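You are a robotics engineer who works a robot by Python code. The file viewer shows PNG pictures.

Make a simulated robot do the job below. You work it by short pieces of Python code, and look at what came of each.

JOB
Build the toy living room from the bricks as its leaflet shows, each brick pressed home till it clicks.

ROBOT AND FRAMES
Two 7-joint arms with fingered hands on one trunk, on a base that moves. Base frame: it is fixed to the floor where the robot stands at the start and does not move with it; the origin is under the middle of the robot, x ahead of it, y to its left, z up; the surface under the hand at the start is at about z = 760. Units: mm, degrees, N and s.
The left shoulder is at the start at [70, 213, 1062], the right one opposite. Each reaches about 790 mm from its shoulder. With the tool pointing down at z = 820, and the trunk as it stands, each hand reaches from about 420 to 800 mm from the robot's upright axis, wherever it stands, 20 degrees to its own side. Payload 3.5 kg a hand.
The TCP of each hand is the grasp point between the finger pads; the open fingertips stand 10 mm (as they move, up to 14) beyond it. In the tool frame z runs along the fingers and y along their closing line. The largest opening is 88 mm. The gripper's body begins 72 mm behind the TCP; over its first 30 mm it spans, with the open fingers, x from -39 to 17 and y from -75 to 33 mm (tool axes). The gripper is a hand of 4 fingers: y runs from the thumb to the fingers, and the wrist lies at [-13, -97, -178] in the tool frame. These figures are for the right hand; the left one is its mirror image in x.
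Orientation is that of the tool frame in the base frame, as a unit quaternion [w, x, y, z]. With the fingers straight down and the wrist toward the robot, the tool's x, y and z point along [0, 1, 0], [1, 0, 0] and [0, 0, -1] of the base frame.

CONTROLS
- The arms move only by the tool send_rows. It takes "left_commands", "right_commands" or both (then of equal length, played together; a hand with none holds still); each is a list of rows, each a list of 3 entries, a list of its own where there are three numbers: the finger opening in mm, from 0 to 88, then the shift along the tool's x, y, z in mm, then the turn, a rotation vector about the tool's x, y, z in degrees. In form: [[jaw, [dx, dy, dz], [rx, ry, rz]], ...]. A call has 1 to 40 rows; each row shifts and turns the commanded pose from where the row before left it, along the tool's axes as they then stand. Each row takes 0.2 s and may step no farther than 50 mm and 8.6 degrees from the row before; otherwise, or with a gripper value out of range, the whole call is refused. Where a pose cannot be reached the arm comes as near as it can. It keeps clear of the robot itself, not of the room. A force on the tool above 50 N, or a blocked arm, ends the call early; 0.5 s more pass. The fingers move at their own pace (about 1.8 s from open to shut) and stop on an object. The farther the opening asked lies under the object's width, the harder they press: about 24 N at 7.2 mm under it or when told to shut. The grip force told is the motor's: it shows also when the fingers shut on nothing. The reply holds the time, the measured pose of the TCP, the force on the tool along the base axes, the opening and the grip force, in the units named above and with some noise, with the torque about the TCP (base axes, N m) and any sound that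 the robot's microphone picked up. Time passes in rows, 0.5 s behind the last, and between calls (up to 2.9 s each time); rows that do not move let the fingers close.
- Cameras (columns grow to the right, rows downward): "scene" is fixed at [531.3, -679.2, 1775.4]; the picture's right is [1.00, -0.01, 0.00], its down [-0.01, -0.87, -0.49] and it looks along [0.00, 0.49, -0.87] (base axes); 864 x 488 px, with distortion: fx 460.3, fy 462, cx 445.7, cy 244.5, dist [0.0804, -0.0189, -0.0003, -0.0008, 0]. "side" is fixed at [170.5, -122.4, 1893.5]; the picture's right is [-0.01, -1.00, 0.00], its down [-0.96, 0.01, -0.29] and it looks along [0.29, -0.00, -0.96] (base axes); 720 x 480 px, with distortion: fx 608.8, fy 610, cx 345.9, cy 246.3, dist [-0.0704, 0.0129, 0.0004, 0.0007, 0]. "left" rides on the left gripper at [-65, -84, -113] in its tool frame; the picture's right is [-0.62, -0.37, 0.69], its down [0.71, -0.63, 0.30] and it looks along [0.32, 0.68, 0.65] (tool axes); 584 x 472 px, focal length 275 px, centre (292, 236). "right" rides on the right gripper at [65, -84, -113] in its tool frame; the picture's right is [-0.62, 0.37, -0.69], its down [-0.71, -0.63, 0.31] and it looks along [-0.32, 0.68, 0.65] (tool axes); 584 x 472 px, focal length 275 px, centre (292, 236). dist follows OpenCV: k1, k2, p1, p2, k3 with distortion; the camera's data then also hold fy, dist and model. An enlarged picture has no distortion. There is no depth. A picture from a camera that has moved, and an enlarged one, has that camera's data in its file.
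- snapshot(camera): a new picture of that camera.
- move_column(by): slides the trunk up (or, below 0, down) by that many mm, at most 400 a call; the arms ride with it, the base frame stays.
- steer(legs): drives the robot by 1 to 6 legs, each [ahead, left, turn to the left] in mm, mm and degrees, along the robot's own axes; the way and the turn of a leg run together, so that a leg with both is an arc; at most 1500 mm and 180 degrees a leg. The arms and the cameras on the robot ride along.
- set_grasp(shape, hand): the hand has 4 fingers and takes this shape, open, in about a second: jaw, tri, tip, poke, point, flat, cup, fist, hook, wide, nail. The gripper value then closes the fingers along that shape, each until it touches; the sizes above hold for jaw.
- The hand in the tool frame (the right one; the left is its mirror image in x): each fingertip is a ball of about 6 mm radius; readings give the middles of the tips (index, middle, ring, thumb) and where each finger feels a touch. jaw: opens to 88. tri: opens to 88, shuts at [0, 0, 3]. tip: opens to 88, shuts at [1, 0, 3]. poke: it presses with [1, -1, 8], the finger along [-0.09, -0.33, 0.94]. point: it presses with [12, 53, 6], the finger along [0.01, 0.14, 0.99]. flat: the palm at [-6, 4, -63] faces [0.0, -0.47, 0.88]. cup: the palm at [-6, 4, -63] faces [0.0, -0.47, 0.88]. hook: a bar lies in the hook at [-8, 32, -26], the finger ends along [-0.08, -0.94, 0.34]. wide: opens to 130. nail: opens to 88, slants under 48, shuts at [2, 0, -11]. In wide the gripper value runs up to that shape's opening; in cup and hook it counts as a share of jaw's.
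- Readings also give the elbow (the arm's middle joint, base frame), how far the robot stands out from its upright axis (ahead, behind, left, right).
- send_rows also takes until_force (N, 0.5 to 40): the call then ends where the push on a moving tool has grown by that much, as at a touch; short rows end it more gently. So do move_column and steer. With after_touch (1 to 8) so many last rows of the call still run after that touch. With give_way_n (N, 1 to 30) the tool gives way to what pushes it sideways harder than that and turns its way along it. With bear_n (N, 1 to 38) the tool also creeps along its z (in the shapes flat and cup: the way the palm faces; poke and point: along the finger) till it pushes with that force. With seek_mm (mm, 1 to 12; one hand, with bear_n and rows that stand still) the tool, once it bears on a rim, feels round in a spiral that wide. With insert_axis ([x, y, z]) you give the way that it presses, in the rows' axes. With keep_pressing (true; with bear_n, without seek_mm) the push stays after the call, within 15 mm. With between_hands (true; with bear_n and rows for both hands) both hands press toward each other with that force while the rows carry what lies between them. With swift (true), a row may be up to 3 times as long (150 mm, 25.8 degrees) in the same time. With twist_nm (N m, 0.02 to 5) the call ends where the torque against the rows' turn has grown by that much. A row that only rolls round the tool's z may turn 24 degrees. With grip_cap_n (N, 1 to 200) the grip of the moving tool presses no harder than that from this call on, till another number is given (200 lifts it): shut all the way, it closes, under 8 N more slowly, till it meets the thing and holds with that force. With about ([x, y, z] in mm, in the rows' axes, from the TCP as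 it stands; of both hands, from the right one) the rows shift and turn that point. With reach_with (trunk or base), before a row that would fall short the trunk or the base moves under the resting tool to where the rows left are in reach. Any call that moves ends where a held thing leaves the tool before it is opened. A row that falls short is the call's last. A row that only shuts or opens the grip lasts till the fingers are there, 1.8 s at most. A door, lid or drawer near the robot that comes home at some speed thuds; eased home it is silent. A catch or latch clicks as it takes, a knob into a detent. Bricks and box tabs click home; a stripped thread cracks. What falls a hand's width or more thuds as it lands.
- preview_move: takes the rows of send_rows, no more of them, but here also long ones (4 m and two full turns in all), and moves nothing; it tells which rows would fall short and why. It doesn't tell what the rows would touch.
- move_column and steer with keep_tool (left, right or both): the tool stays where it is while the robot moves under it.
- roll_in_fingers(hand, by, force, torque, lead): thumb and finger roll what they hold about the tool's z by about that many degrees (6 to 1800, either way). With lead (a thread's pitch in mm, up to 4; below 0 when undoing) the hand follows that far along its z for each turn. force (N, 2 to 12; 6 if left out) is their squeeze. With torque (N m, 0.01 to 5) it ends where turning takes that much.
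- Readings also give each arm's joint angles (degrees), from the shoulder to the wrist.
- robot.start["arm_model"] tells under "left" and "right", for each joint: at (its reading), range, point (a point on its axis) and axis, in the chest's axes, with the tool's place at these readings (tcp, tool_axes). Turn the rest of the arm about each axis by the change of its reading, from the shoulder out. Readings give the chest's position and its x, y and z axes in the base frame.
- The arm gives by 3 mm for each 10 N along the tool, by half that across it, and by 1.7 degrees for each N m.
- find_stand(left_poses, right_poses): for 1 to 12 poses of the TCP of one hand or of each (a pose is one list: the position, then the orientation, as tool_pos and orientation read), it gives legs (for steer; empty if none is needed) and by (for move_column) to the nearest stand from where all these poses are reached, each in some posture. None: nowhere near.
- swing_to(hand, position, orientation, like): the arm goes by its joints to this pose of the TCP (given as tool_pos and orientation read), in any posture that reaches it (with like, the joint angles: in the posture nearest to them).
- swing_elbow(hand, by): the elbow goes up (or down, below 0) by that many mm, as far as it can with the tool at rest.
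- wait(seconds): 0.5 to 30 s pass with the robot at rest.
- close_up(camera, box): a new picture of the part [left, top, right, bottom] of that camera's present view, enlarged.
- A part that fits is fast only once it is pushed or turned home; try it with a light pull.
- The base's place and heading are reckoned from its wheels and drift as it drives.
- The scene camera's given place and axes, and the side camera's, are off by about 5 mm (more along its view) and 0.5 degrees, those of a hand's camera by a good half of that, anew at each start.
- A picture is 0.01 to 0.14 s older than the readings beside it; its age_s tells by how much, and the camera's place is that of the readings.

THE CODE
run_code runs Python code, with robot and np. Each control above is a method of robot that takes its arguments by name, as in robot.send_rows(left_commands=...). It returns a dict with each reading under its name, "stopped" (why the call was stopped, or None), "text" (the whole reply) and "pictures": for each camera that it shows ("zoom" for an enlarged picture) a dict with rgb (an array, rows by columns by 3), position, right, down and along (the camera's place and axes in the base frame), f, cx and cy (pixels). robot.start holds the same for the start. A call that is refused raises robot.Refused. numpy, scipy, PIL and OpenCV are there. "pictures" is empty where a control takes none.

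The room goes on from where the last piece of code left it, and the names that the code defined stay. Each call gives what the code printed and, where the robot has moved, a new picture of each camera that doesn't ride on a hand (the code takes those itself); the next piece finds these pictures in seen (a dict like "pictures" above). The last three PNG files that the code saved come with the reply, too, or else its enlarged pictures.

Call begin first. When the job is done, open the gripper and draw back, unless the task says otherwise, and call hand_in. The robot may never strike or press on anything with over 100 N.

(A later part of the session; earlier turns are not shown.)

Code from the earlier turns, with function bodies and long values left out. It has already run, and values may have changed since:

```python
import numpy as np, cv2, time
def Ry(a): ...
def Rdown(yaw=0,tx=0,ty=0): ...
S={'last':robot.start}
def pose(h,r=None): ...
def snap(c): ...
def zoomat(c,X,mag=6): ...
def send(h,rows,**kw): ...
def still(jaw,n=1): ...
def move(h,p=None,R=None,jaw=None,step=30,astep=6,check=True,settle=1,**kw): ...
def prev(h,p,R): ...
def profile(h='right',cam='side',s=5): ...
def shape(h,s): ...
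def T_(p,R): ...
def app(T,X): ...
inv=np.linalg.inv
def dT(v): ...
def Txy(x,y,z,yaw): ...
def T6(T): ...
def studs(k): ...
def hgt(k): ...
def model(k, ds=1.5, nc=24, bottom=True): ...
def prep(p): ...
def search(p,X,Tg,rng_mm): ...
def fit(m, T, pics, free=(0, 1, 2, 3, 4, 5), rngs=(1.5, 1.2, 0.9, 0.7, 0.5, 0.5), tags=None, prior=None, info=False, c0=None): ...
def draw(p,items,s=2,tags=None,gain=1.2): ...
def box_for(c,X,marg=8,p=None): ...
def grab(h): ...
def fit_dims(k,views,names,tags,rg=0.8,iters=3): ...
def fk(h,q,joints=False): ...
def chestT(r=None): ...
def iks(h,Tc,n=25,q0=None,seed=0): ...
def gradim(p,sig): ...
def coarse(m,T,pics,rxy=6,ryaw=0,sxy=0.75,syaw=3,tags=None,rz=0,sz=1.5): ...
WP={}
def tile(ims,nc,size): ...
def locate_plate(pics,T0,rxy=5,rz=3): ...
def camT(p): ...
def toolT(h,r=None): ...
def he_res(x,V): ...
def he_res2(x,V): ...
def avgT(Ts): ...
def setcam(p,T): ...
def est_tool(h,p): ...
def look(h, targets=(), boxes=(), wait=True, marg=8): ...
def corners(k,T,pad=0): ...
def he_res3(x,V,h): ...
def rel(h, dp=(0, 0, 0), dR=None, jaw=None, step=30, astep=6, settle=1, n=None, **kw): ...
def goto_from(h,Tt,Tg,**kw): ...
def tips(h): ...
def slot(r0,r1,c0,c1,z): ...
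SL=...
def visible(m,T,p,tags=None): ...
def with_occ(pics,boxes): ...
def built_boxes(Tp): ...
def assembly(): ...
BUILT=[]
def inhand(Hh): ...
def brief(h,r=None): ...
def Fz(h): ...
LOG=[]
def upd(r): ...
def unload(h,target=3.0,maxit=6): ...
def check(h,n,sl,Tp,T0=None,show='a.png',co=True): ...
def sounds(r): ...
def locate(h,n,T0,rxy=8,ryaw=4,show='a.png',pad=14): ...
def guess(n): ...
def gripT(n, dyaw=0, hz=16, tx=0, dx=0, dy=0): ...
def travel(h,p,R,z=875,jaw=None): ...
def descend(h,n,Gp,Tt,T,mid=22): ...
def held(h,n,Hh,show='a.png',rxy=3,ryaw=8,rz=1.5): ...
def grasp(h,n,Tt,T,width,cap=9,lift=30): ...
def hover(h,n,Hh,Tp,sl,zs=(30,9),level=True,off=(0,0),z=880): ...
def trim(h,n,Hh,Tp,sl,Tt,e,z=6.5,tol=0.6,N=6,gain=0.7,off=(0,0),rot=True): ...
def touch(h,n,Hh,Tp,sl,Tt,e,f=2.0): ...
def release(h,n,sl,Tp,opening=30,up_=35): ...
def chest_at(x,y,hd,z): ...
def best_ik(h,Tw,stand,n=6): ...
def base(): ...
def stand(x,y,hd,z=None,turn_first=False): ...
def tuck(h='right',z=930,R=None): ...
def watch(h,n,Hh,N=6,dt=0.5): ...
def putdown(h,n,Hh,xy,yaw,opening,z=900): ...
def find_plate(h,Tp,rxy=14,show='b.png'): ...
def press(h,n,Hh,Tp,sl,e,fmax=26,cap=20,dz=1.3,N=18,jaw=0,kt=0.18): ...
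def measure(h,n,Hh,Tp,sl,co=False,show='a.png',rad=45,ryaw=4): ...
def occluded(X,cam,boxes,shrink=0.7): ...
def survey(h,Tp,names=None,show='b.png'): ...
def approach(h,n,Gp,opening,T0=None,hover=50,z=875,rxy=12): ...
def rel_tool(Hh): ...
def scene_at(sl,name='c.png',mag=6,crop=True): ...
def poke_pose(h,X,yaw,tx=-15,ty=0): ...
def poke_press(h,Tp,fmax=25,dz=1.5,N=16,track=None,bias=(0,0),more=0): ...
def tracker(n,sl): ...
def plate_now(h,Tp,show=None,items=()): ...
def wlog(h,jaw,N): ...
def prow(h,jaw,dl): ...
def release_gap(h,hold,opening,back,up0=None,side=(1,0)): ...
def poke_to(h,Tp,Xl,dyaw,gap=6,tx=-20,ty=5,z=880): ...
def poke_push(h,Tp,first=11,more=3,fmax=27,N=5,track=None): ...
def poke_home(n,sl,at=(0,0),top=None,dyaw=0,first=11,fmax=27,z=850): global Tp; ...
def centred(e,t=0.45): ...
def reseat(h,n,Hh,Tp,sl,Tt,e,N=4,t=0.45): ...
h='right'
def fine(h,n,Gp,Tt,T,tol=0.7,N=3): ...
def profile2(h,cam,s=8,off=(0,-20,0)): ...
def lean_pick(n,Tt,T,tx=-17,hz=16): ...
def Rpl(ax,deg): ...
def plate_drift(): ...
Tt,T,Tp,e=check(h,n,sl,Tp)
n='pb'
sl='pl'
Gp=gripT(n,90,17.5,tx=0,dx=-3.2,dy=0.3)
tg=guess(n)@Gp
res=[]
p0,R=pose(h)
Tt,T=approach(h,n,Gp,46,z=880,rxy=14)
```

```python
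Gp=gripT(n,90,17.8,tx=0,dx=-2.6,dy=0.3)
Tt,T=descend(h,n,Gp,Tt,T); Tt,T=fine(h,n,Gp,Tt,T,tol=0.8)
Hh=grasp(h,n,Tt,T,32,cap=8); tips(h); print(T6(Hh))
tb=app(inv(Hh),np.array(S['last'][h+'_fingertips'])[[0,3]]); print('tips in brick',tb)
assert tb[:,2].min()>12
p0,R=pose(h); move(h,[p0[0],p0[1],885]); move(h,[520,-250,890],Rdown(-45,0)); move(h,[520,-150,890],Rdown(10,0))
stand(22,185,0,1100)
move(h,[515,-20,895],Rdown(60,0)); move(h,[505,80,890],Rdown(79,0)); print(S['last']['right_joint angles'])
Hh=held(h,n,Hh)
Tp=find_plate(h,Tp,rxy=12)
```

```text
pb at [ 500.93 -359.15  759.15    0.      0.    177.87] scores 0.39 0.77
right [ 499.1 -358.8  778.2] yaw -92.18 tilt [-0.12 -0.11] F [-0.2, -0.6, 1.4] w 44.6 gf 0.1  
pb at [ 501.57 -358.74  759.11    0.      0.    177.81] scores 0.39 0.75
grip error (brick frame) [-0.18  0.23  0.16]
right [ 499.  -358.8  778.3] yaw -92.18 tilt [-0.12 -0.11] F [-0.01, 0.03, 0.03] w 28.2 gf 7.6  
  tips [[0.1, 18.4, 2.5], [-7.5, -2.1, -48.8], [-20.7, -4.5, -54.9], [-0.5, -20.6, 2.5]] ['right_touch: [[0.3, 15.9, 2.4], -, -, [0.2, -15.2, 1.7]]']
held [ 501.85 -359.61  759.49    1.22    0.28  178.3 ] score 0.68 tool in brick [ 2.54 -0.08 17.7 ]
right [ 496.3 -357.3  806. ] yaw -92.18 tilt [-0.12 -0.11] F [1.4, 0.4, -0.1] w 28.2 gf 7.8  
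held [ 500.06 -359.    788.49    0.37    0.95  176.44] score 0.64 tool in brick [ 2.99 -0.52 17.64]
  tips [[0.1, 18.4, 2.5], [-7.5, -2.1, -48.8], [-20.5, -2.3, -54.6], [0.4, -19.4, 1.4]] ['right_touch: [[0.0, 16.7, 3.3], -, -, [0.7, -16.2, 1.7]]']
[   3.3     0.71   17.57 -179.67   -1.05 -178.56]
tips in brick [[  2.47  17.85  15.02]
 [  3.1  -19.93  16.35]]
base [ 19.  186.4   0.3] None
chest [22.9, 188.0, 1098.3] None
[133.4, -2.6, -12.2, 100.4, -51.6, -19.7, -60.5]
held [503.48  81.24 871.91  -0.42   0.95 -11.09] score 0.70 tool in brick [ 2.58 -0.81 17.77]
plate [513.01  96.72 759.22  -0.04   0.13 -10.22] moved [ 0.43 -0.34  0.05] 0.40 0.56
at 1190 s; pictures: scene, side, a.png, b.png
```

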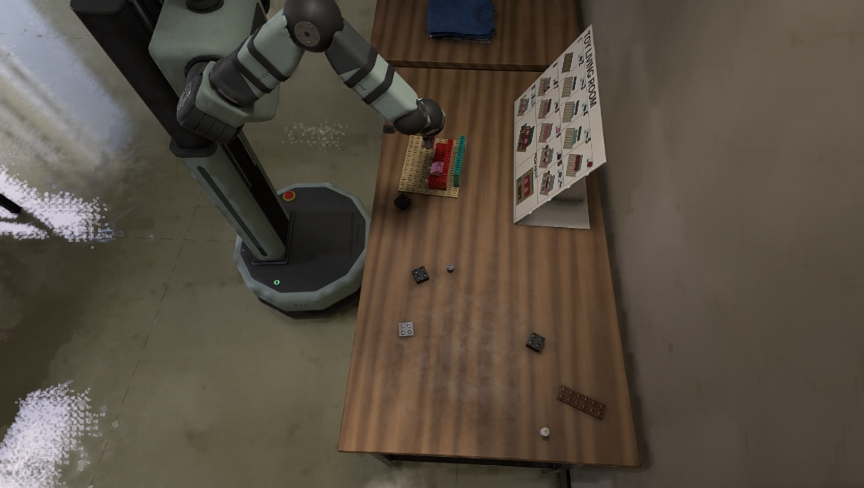

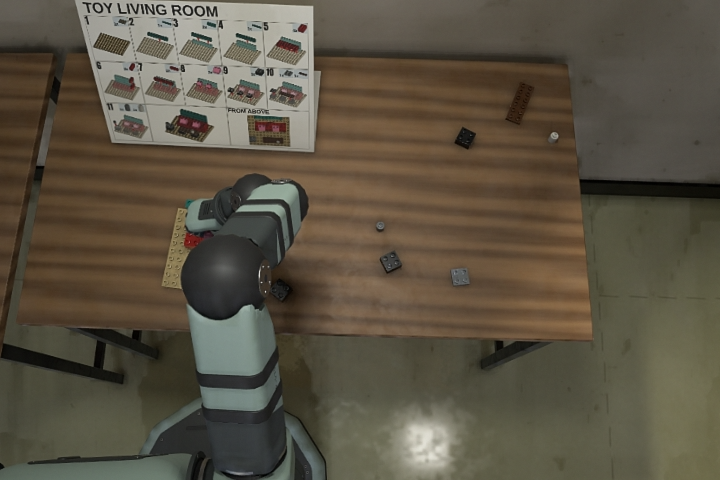

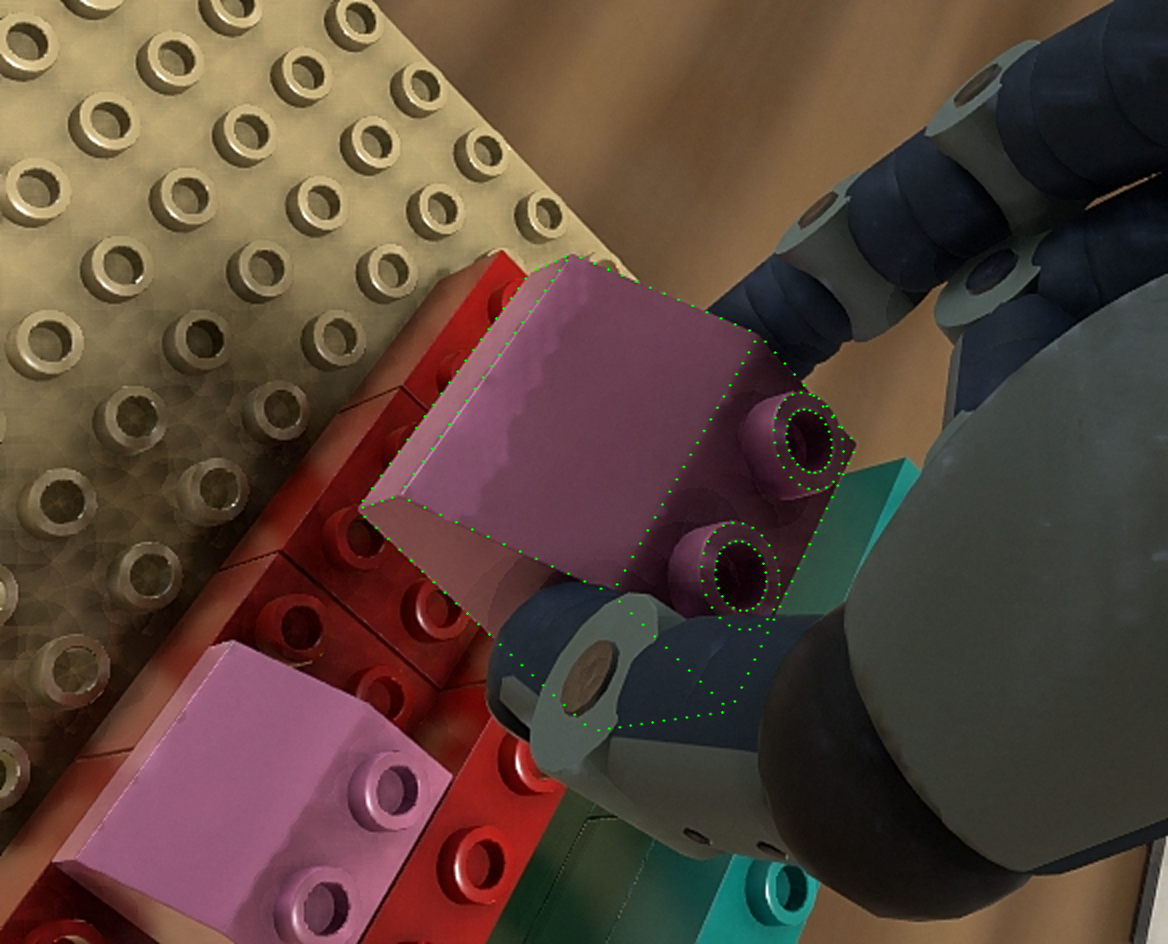

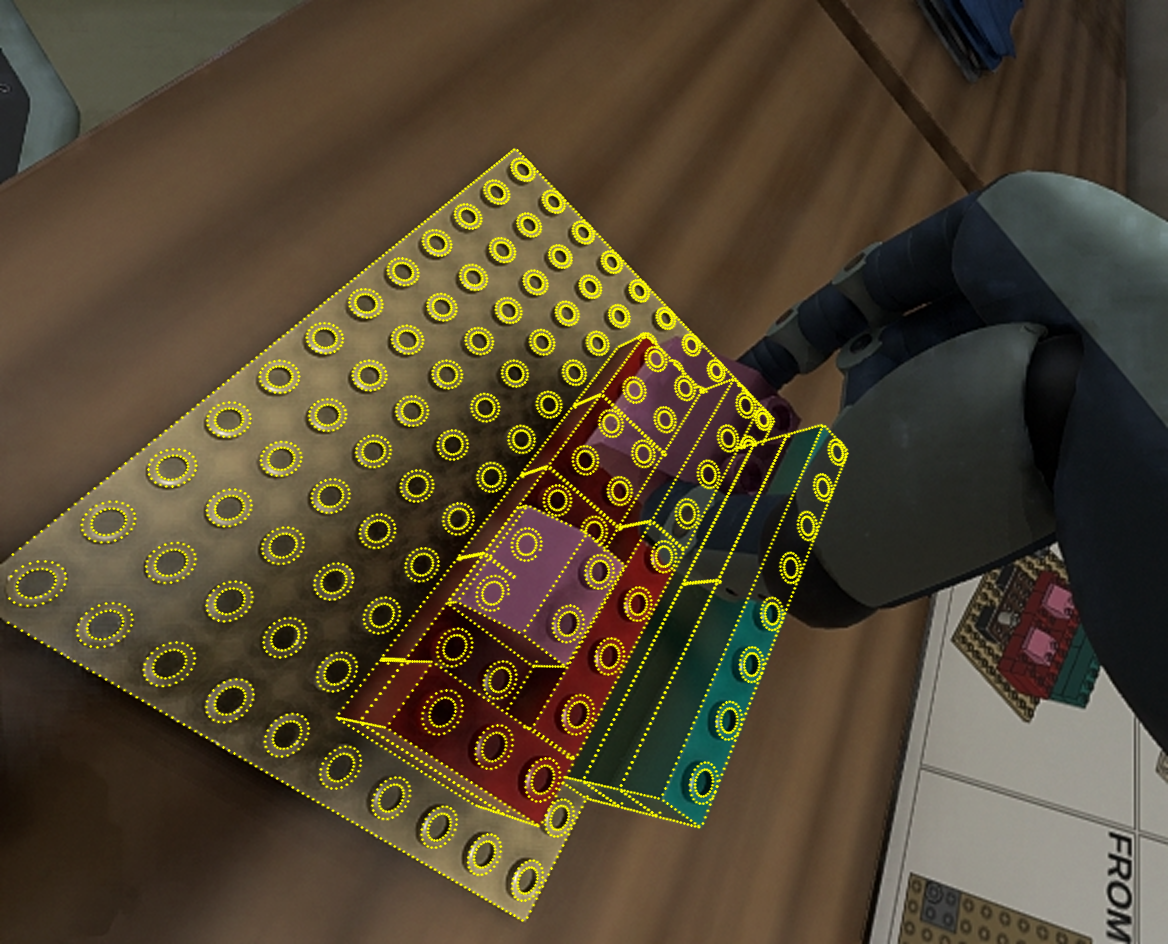

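```python
Tt,Hh,Tp,e=hover(h,n,Hh,Tp,sl,zs=(36,22,9),off=(-4.5,0),z=880)
Tt,Hh,Tp,e=trim(h,n,Hh,Tp,sl,Tt,e,z=6.5,off=(-0.3,0),tol=0.5,gain=0.6,N=7); brief(h); tips(h)
Tt,Hh,Tp,e=touch(h,n,Hh,Tp,sl,Tt,e); tips(h)
Tt,Hh,Tp,e=reseat(h,n,Hh,Tp,sl,Tt,e); tips(h); print(centred(e))
if centred(e):
    Tt,Hh,Tp,e,ok=press(h,n,Hh,Tp,sl,e,fmax=13,cap=13,dz=1.3,N=12); print(ok); tips(h)
    print('tips in plate',app(inv(Tp)@Tt,np.array(S['last'][h+'_fingertips'])[[0,3]]))
```

```text
brick in slot [-3.43  0.85 35.3   0.24 -0.11  0.  ] scores 0.72 0.69 plate [513.    96.24 758.84 -10.26]
right [532.1 125.  825. ] yaw 80.02 tilt [ 0.05 -0.7 ] F [-0.2, -0.3, -0.3] w 28.7 gf 8.1  
brick in slot [-4.22 -0.88 20.88 -0.39 -0.19 -0.06] scores 0.73 0.69 plate [512.93  97.01 759.58 -10.2 ]
right [532.9 124.8 812.6] yaw 80.02 tilt [-0.29 -0.67] F [0.7, 0.6, 0.2] w 28.7 gf 8.2  
brick in slot [-3.82  0.79  9.54  0.12 -0.19 -0.05] scores 0.73 0.69 plate [512.38  96.45 759.05 -10.19]
brick in slot [-1.76 -0.35  6.95  0.14 -0.15 -0.02] scores 0.73 0.68 plate [513.17  97.33 759.83 -10.16]
brick in slot [-1.76 -0.32  7.01  0.15 -0.15 -0.01] scores 0.74 0.69 plate [513.16  97.41 759.83 -10.16]
brick in slot [-0.1   0.25  7.07  0.13 -0.12 -0.01] scores 0.74 0.69 plate [511.9   96.6  759.47 -10.23]
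right [535.6 124.9 810.6] yaw 80.02 tilt [-0.29 -0.67] F [0.16, -0.24, 0.2] w 28.7 gf 8.3  
  tips [[0.4, 20.4, 3.1], [-7.5, -2.1, -48.8], [-21.2, -3.5, -56.0], [0.1, -20.4, 1.7]] ['right_touch: [[0.3, 16.9, 3.4], -, -, [-0.3, -14.6, 2.0]]']
right [537.3 126.4 804.8] yaw 80.02 tilt [-0.29 -0.67] F [0.5, 0.4, -0.5] w 28.7 gf 7.9 STOP: stopped in row 11 (right hand): the force on the tool changed by as much as was asked; the 
brick in slot [ 0.09  0.18  3.21 -0.19  0.55  0.03] scores 0.74 0.68 plate [512.81  97.75 758.77 -10.24]
  tips [[0.4, 20.4, 3.1], [-7.5, -2.1, -48.8], [-21.2, -3.5, -56.0], [0.1, -20.4, 1.7]] ['right_touch: [[0.5, 16.1, 3.3], -, -, [0.6, -15.3, 2.5]]']
  tips [[0.4, 20.4, 3.1], [-7.5, -2.1, -48.8], [-21.2, -3.5, -56.0], [0.1, -20.4, 1.7]] ['right_touch: [[0.5, 16.1, 3.3], -, -, [0.6, -15.3, 2.5]]']
True
right [537.3 126.5 805.9] yaw 80.02 tilt [-0.29 -0.67] F [0.06, -0.61, 3.2] w 28.0 gf 9.6  
brick in slot [ 0.08  0.2   3.07 -0.41  0.7   0.17] scores 0.74 0.68 plate [512.67  97.38 759.32 -10.13]
right [537.4 126.3 805.5] yaw 80.02 tilt [-0.3  -0.78] F [-0.37, -0.91, 5.06] w 28.0 gf 9.8  
brick in slot [ 0.07  0.18  2.92 -0.19  1.13  0.16] scores 0.74 0.68 plate [512.8   97.25 759.66 -10.19]
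right [537.7 125.4 805.2] yaw 80.48 tilt [-0.38 -0.43] F [1.08, -1.09, 7.62] w 27.3 gf 12.0  
brick in slot [ 0.07  0.2   2.65 -0.54  0.49  0.15] scores 0.74 0.68 plate [512.49  97.56 759.65 -10.17]
right [537.4 125.9 805.3] yaw 80.48 tilt [-0.37 -0.31] F [0.82, -1.67, 8.56] w 27.4 gf 12.6  
brick in slot [ 0.06  0.21  2.37 -0.48  1.58  0.16] scores 0.73 0.68 plate [512.55  97.37 760.13 -10.19]
right [537.1 125.6 805. ] yaw 80.48 tilt [-0.49 -0.42] F [1.28, -0.63, 9.17] w 27.8 gf 12.8  
brick in slot [ 0.04  0.2   2.28 -0.23  1.62  0.11] scores 0.72 0.68 plate [512.55  97.35 760.06 -10.19]
right [538.6 125.4 801.2] yaw 80.48 tilt [-0.37 -0.31] F [-0.57, -1.15, 8.6] w 27.9 gf 12.6  
brick in slot [ 0.11  0.3   0.21 -0.5   1.36  0.06] scores 0.73 0.67 plate [513.18  97.8  759.71 -10.21]
right [538.3 125.3 800.8] yaw 80.60 tilt [-0.49 -0.42] F [1.27, -0.28, 8.66] w 27.9 gf 13.2  
brick in slot [ 0.1   0.24 -0.03  0.06  0.81  0.09] scores 0.75 0.67 plate [512.46  97.71 758.82 -10.18]
  ** t=1213.1 ['heard: click']
right [537.3 125.3 801. ] yaw 80.60 tilt [-0.61 -0.41] F [-0.63, 0.02, 10.97] w 27.7 gf 13.4  ['heard: click']
brick in slot [ 0.12  0.23 -0.26 -0.07  0.21  0.05] scores 0.74 0.68 plate [511.95  97.75 759.18 -10.14]
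True
  tips [[1.2, 19.0, 2.6], [-7.5, -2.1, -48.8], [-21.2, -3.5, -56.0], [1.5, -18.6, 1.7]] ['right_touch: [[0.1, 16.2, 2.8], -, -, [0.9, -16.8, 1.9]]']
tips in plate [[18.11 50.6  38.73]
 [18.31 12.99 39.25]]
at 1214 s; pictures: scene, side, a.png
```

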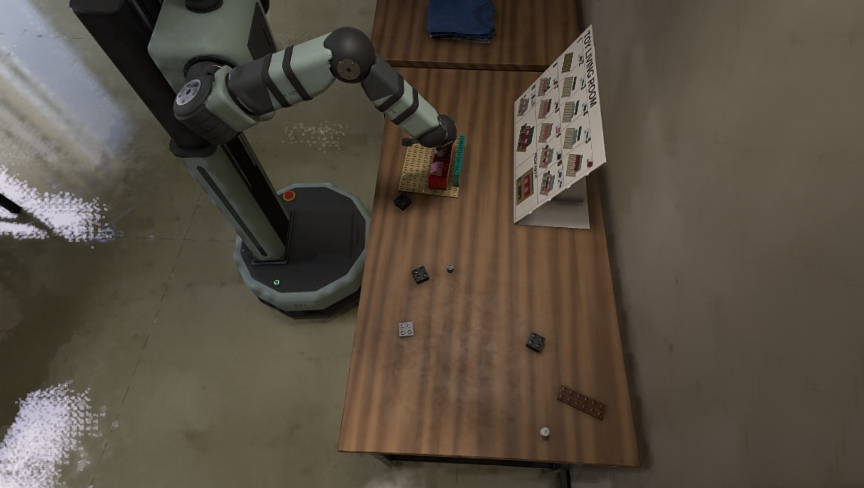

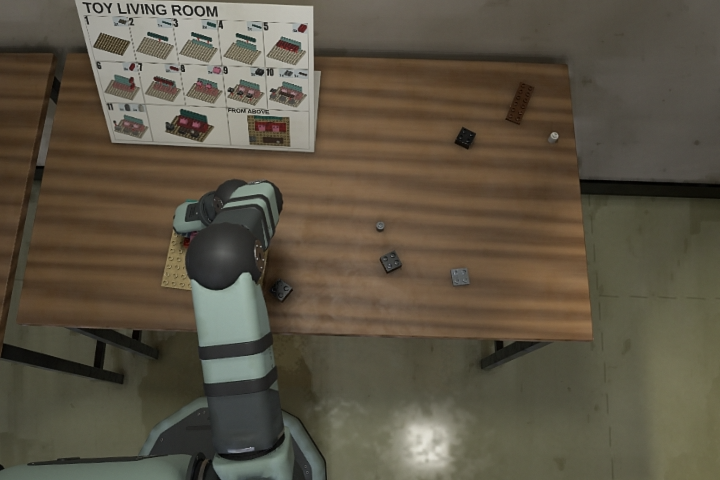

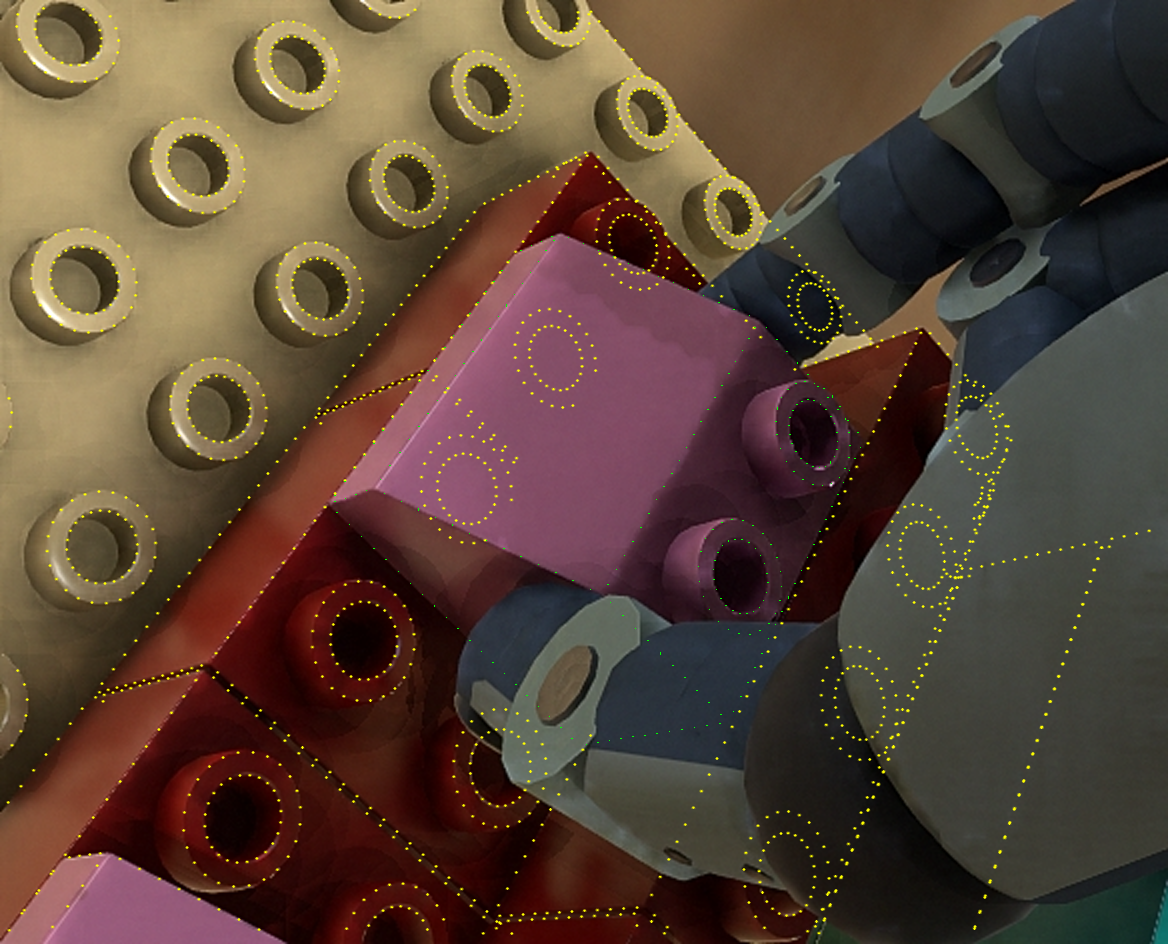

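```python
release_gap(h,0,38,0,side=(0,0))
Tt,T,Tp,e=check(h,n,sl,Tp); BUILT.append((n,sl)); print(LOG[-2:])
OFF=np.array([-4.,-26.])
for st in [(19,186,0,1098),(-20,228,0,1140)]:
    for s_ in('k0','k1','k2'):
        o=[best_ik(h,Tp@SL[s_]@gripT('ka',d,17.8),st,n=4) for d in(0,90)]; print(st,s_,[None if k is None else (round(k[0]),k[1].round()) for k in o])
    for nn in('ka','kb'):
        o=[best_ik(h,guess(nn)@gripT(nn,d,17.8),st,n=4) for d in(0,-90)]; print(st,nn,[None if k is None else (round(k[0]),k[1].round()) for k in o])
```

```text
right [536.4 124.8 799.9] yaw 80.48 tilt [-0.25 -0.21] F [-0.01, -0.13, 0.06] w 37.4 gf 0.1  
  tips [[0.0, 24.9, 2.9], [-6.6, -2.5, -39.7], [-21.1, -5.6, -46.9], [0.5, -25.0, 3.4]] []
right [537.7 124.7 846.2] yaw 80.48 tilt [-0.25 -0.21] F [-0.7, 0.4, 0.0] w 37.4 gf 0.0  
  tips [[0.4, 25.0, 2.7], [-6.6, -2.5, -39.7], [-21.1, -5.6, -46.9], [0.5, -25.0, 3.4]] []
brick in slot [ 0.13  0.26 -0.41  0.    0.26  0.06] scores 0.85 0.72 plate [513.65  97.12 758.9  -10.18]
[(1149.5, ['heard: click']), (1213.1, ['heard: click'])]
(19, 186, 0, 1098) k0 [(1, array([ 94.,   1.,  70., 100.,  83.,  34.,  23.])), (45, array([102.,  22.,  52.,  98.,  18.,  -9., -91.]))]
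(19, 186, 0, 1098) k1 [(0, array([127., -23.,  24., 117.,  32.,  20.,  45.])), (38, array([117.,  15.,  19., 104., -13., -11., -82.]))]
(19, 186, 0, 1098) k2 [(20, array([117.,   8.,  37., 124.,  52.,  34.,  29.])), (36, array([ 103.,   46.,   51.,  108.,   24.,  -13., -107.]))]
(19, 186, 0, 1098) ka [(20, array([127.,  48.,   9., 124.,  -2.,   7., -87.])), (14, array([122.,  -6.,  20., 130.,  47.,  24.,  68.]))]
(19, 186, 0, 1098) kb [(48, array([  88.,   84.,   73.,   96.,   35.,   -7., -102.])), (25, array([119.,  42.,  23., 105.,  59.,  22.,  32.]))]
(-20, 228, 0, 1140) k0 [(23, array([101.,   0.,  47.,  97.,  57.,  29.,  17.])), (47, array([  95.,   24.,   51.,   85.,   17.,  -16., -100.]))]
(-20, 228, 0, 1140) k1 [(30, array([106.,   7.,  39., 107.,  49.,  32.,  16.])), (53, array([ 102.,   30.,   38.,   91.,    6.,  -19., -100.]))]
(-20, 228, 0, 1140) k2 [(31, array([106.,  23.,  39., 113.,  46.,  39.,   4.])), (51, array([ 104.,   38.,   34.,   93.,    7.,  -23., -107.]))]
(-20, 228, 0, 1140) ka [(36, array([117.,  44.,   6., 108., -13.,  -1., -87.])), (26, array([114.,   4.,  14., 118.,  43.,  28.,  52.]))]
(-20, 228, 0, 1140) kb [(62, array([  88.,   73.,   60.,   75.,   22.,  -18., -102.])), (13, array([75., 59., 88., 82., 71., 42., -4.]))]
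at 1219 s; pictures: scene, side, a.png
```

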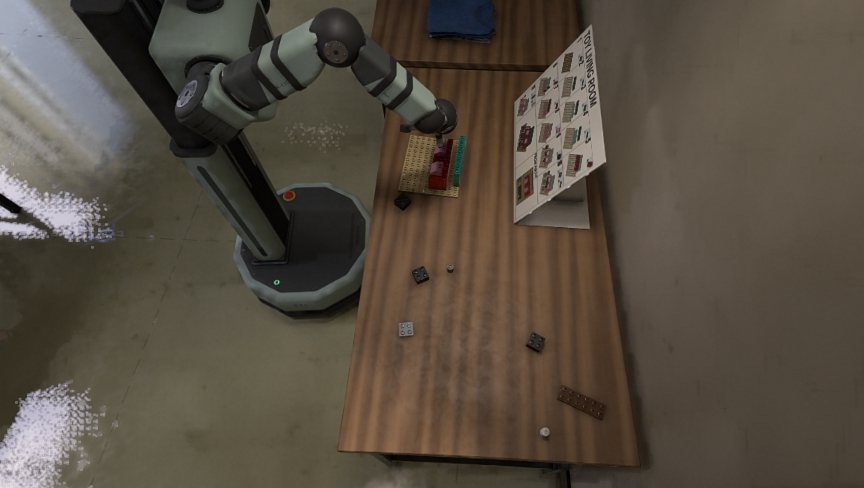

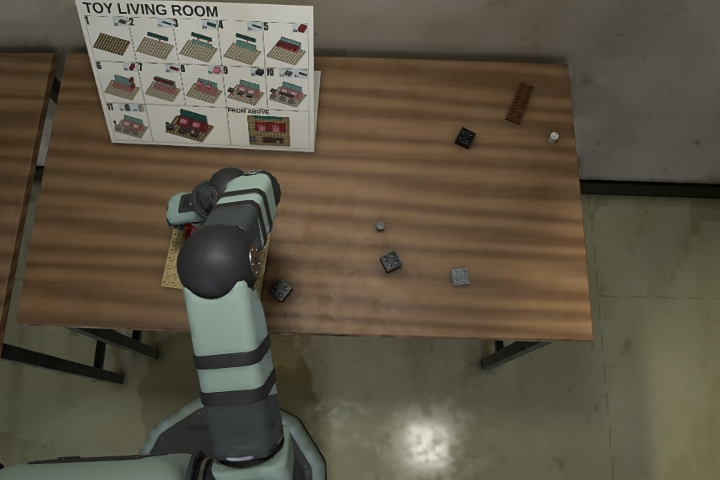

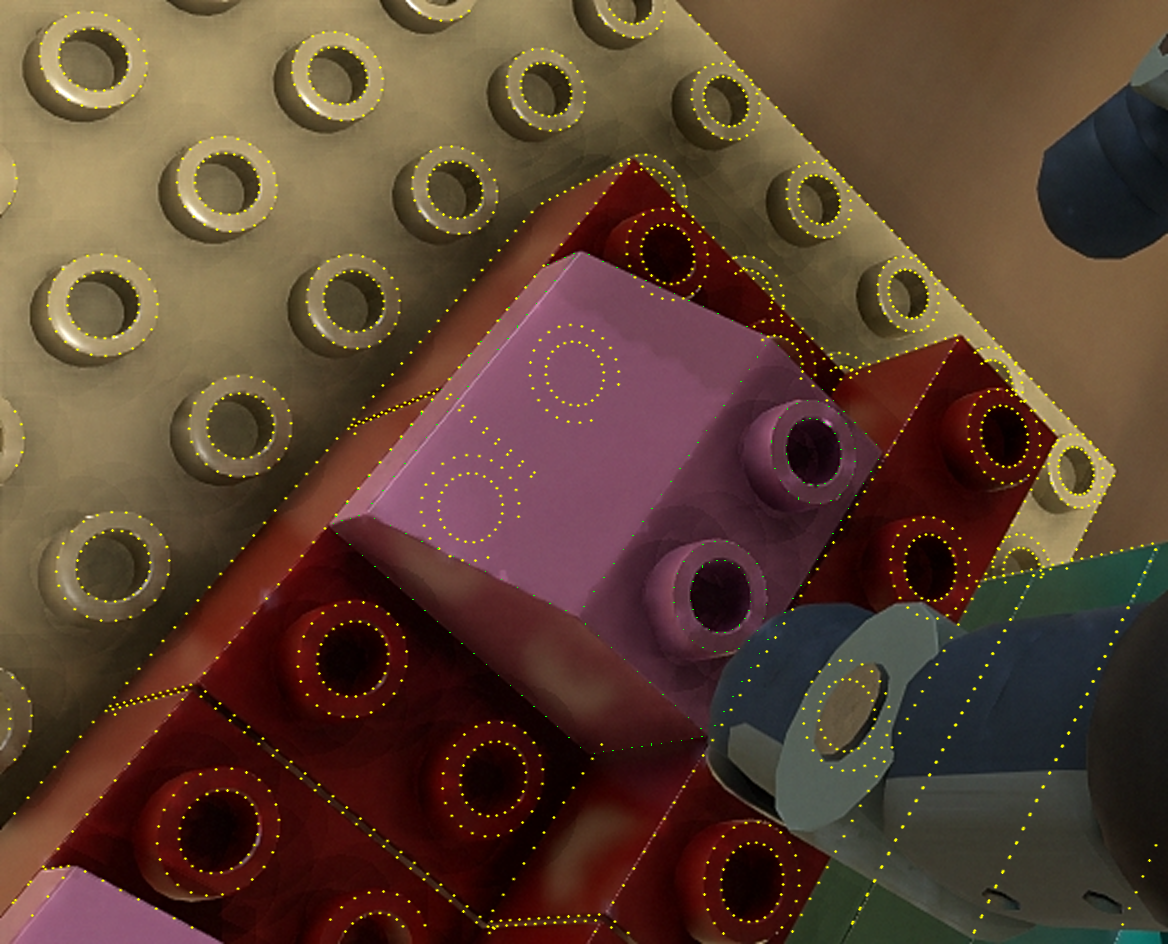

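```python
p0,R=pose(h); move(h,[p0[0],p0[1],885]); move(h,[490,0,885],Rdown(55,0),jaw=46)
stand(-20,228,0,1140)
for nn in('ka','kb'):
    t=T6(WP[nn]); 
    if t[5]>0: WP[nn]=Txy(t[0],t[1],760,t[5]-90)
n='ka'; sl='k0'
Gp=gripT(n,90,17.8,tx=0,dx=-0.3,dy=0.3); print(T6(guess(n)@Gp))
Tt,T=approach(h,n,Gp,46,z=880,rxy=14); brief(h)
```

```text
base [-21.  234.7   0.3] None
chest [-15.7, 230.2, 1137.1] None
[423.17 -29.33 777.1  180.     0.   138.93]
ka at [430.17 -23.94 758.96   0.     0.   -41.15] scores 0.42 0.75
offset from survey [  3.42 -20.58] joints [124.1, 16.2, -24.6, 113.3, -47.3, 1.8, -71.0]
right [422.3 -28.8 828.3] yaw 48.89 tilt [-0.17  0.19] F [0.2, -0.03, -0.11] w 44.4 gf 0.0
at 1227 s; pictures: scene, side, a.png
```

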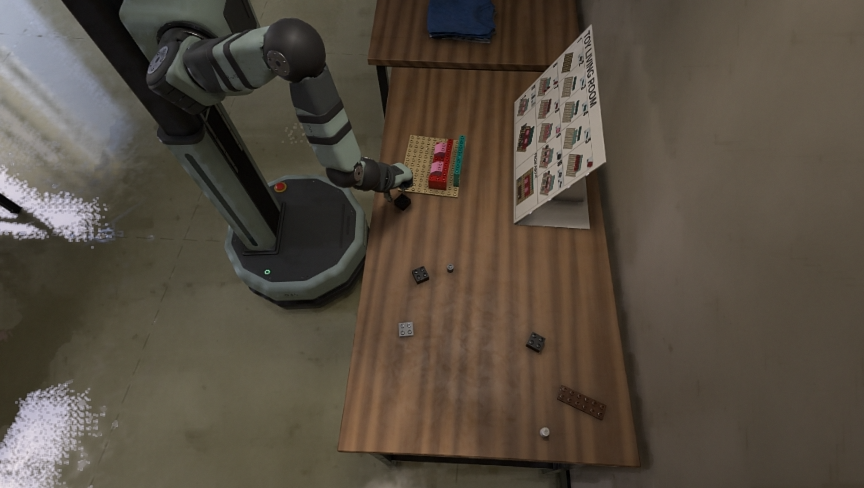

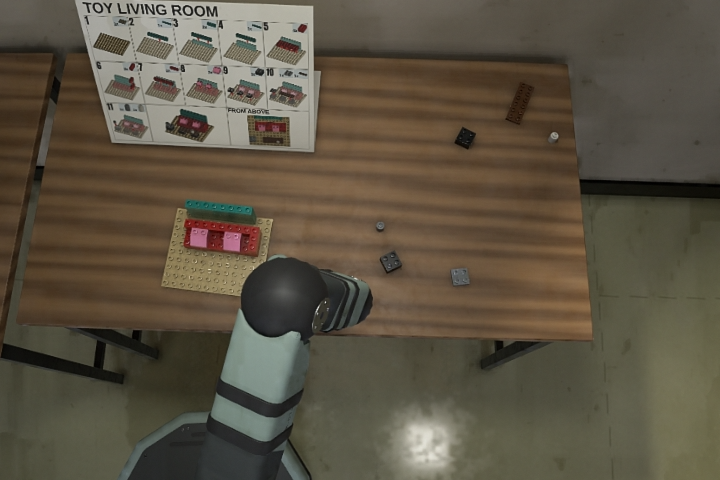

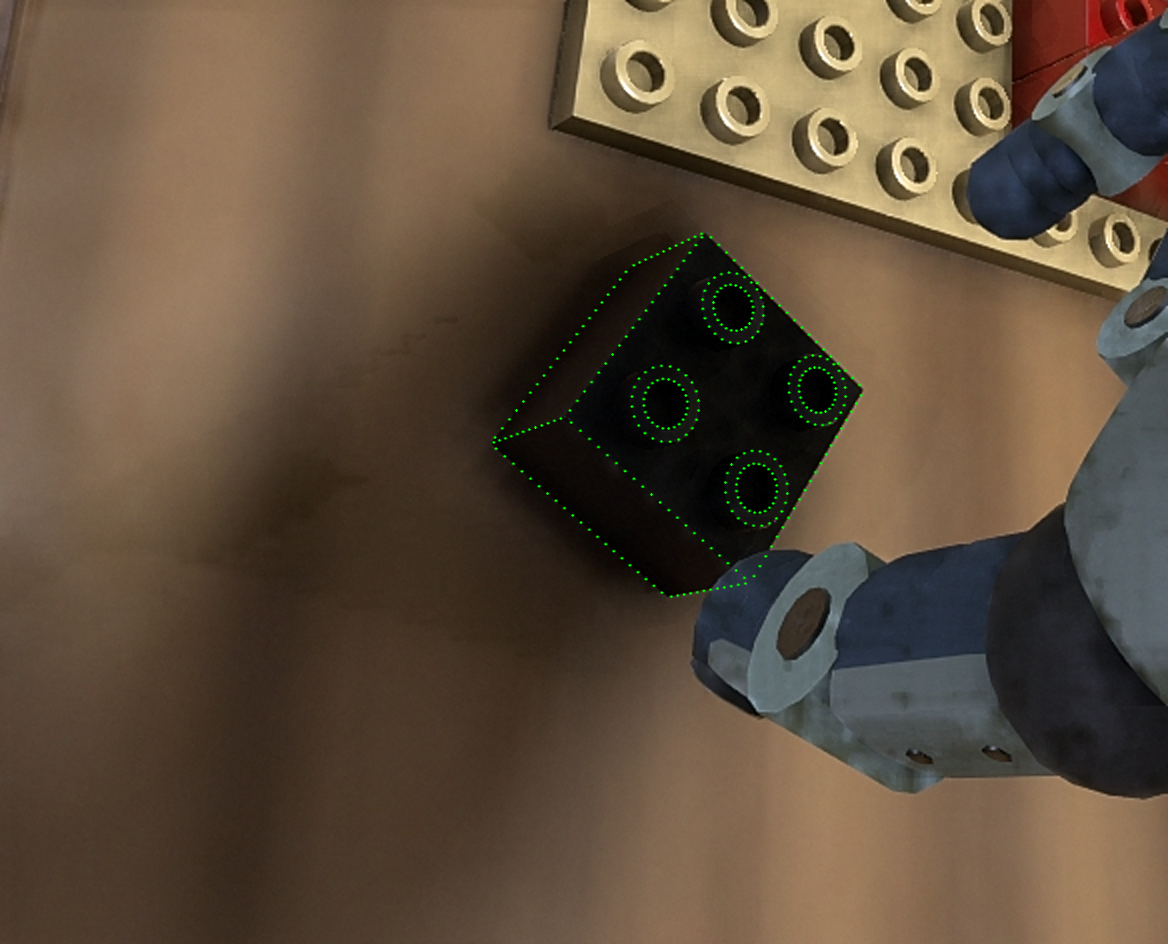

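```python
OFF=np.array([3.,-21.])
send(h,still(42,2))
Tt,T=descend(h,n,Gp,Tt,T); Tt,T=fine(h,n,Gp,Tt,T,tol=0.8)
Hh=grasp(h,n,Tt,T,32,cap=8); tips(h); print(T6(Hh))
tb=app(inv(Hh),np.array(S['last'][h+'_fingertips'])[[0,3]]); print('tips in brick',tb)
assert tb[:,2].min()>12
p0,R=pose(h); move(h,[p0[0],p0[1],875]); move(h,[475,90,880],Rdown(79,0))
Tp=find_plate(h,Tp,rxy=12)
Tt,Hh,Tp,e=hover(h,n,Hh,Tp,sl,zs=(30,9),z=875)
```

```text
ka at [430.88 -23.41 759.61   0.     0.   -41.17] scores 0.33 0.75
right [432.3 -21.8 776.4] yaw 48.89 tilt [0.23 0.28] F [-0.1, -0.6, 0.2] w 41.2 gf 0.1  
ka at [431.23 -23.22 758.87   0.     0.   -41.1 ] scores 0.31 0.69
grip error (brick frame) [-0.36  1.3  -0.68]
ka at [430.03 -22.97 758.95   0.     0.   -41.05] scores 0.29 0.68
grip error [ 0.2  -0.16  0.5 ]
right [430.3 -22.4 777.7] yaw 48.89 tilt [0.23 0.28] F [-0.01, 0.1, 0.1] w 26.3 gf 7.8  
  tips [[0.9, 19.5, 4.1], [-7.5, -2.6, -48.8], [-21.5, -3.7, -54.2], [0.6, -20.2, 2.9]] ['right_touch: [[1.2, 16.0, 3.0], -, -, [-0.2, -16.4, 3.0]]']
held [429.58 -22.59 759.32  -0.95   0.49 -39.97] score 0.65 tool in brick [ 0.94 -0.16 17.94]
right [431.  -22.2 807.7] yaw 48.89 tilt [0.23 0.28] F [-0.3, 0.5, 0.1] w 26.5 gf 8.3  
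held [429.96 -21.83 789.27  -0.89   1.03 -41.39] score 0.69 tool in brick [ 1.3  -0.13 17.94]
  tips [[0.9, 19.5, 4.1], [-7.3, -1.6, -49.6], [-21.3, -3.3, -54.8], [1.1, -19.7, 2.2]] ['right_touch: [[1.3, 15.8, 3.4], -, -, [0.9, -16.7, 2.6]]']
[   1.52   -0.08   17.92  179.29   -0.7  -179.72]
tips in brick [[  0.35  19.41  14.07]
 [  0.32 -19.81  15.48]]
plate [513.23  97.37 758.7    0.     0.08 -10.17] moved [-0.41  0.26  0.01] 0.44 0.55
brick in slot [-1.68  0.72 28.76  0.81 -0.28  1.45] scores 0.68 0.73 plate [512.82  97.55 759.54 -10.33]
right [480.5 186.6 792.8] yaw 78.75 tilt [ 0.06 -0.58] F [-0.7, -0.3, -0.4] w 24.9 gf 7.8  
brick in slot [ 0.34  0.75  8.93 -0.19  0.32 -1.17] scores 0.67 0.68 plate [512.48  97.79 759.48 -10.21]
at 1246 s; pictures: scene, side, b.png, a.png
```

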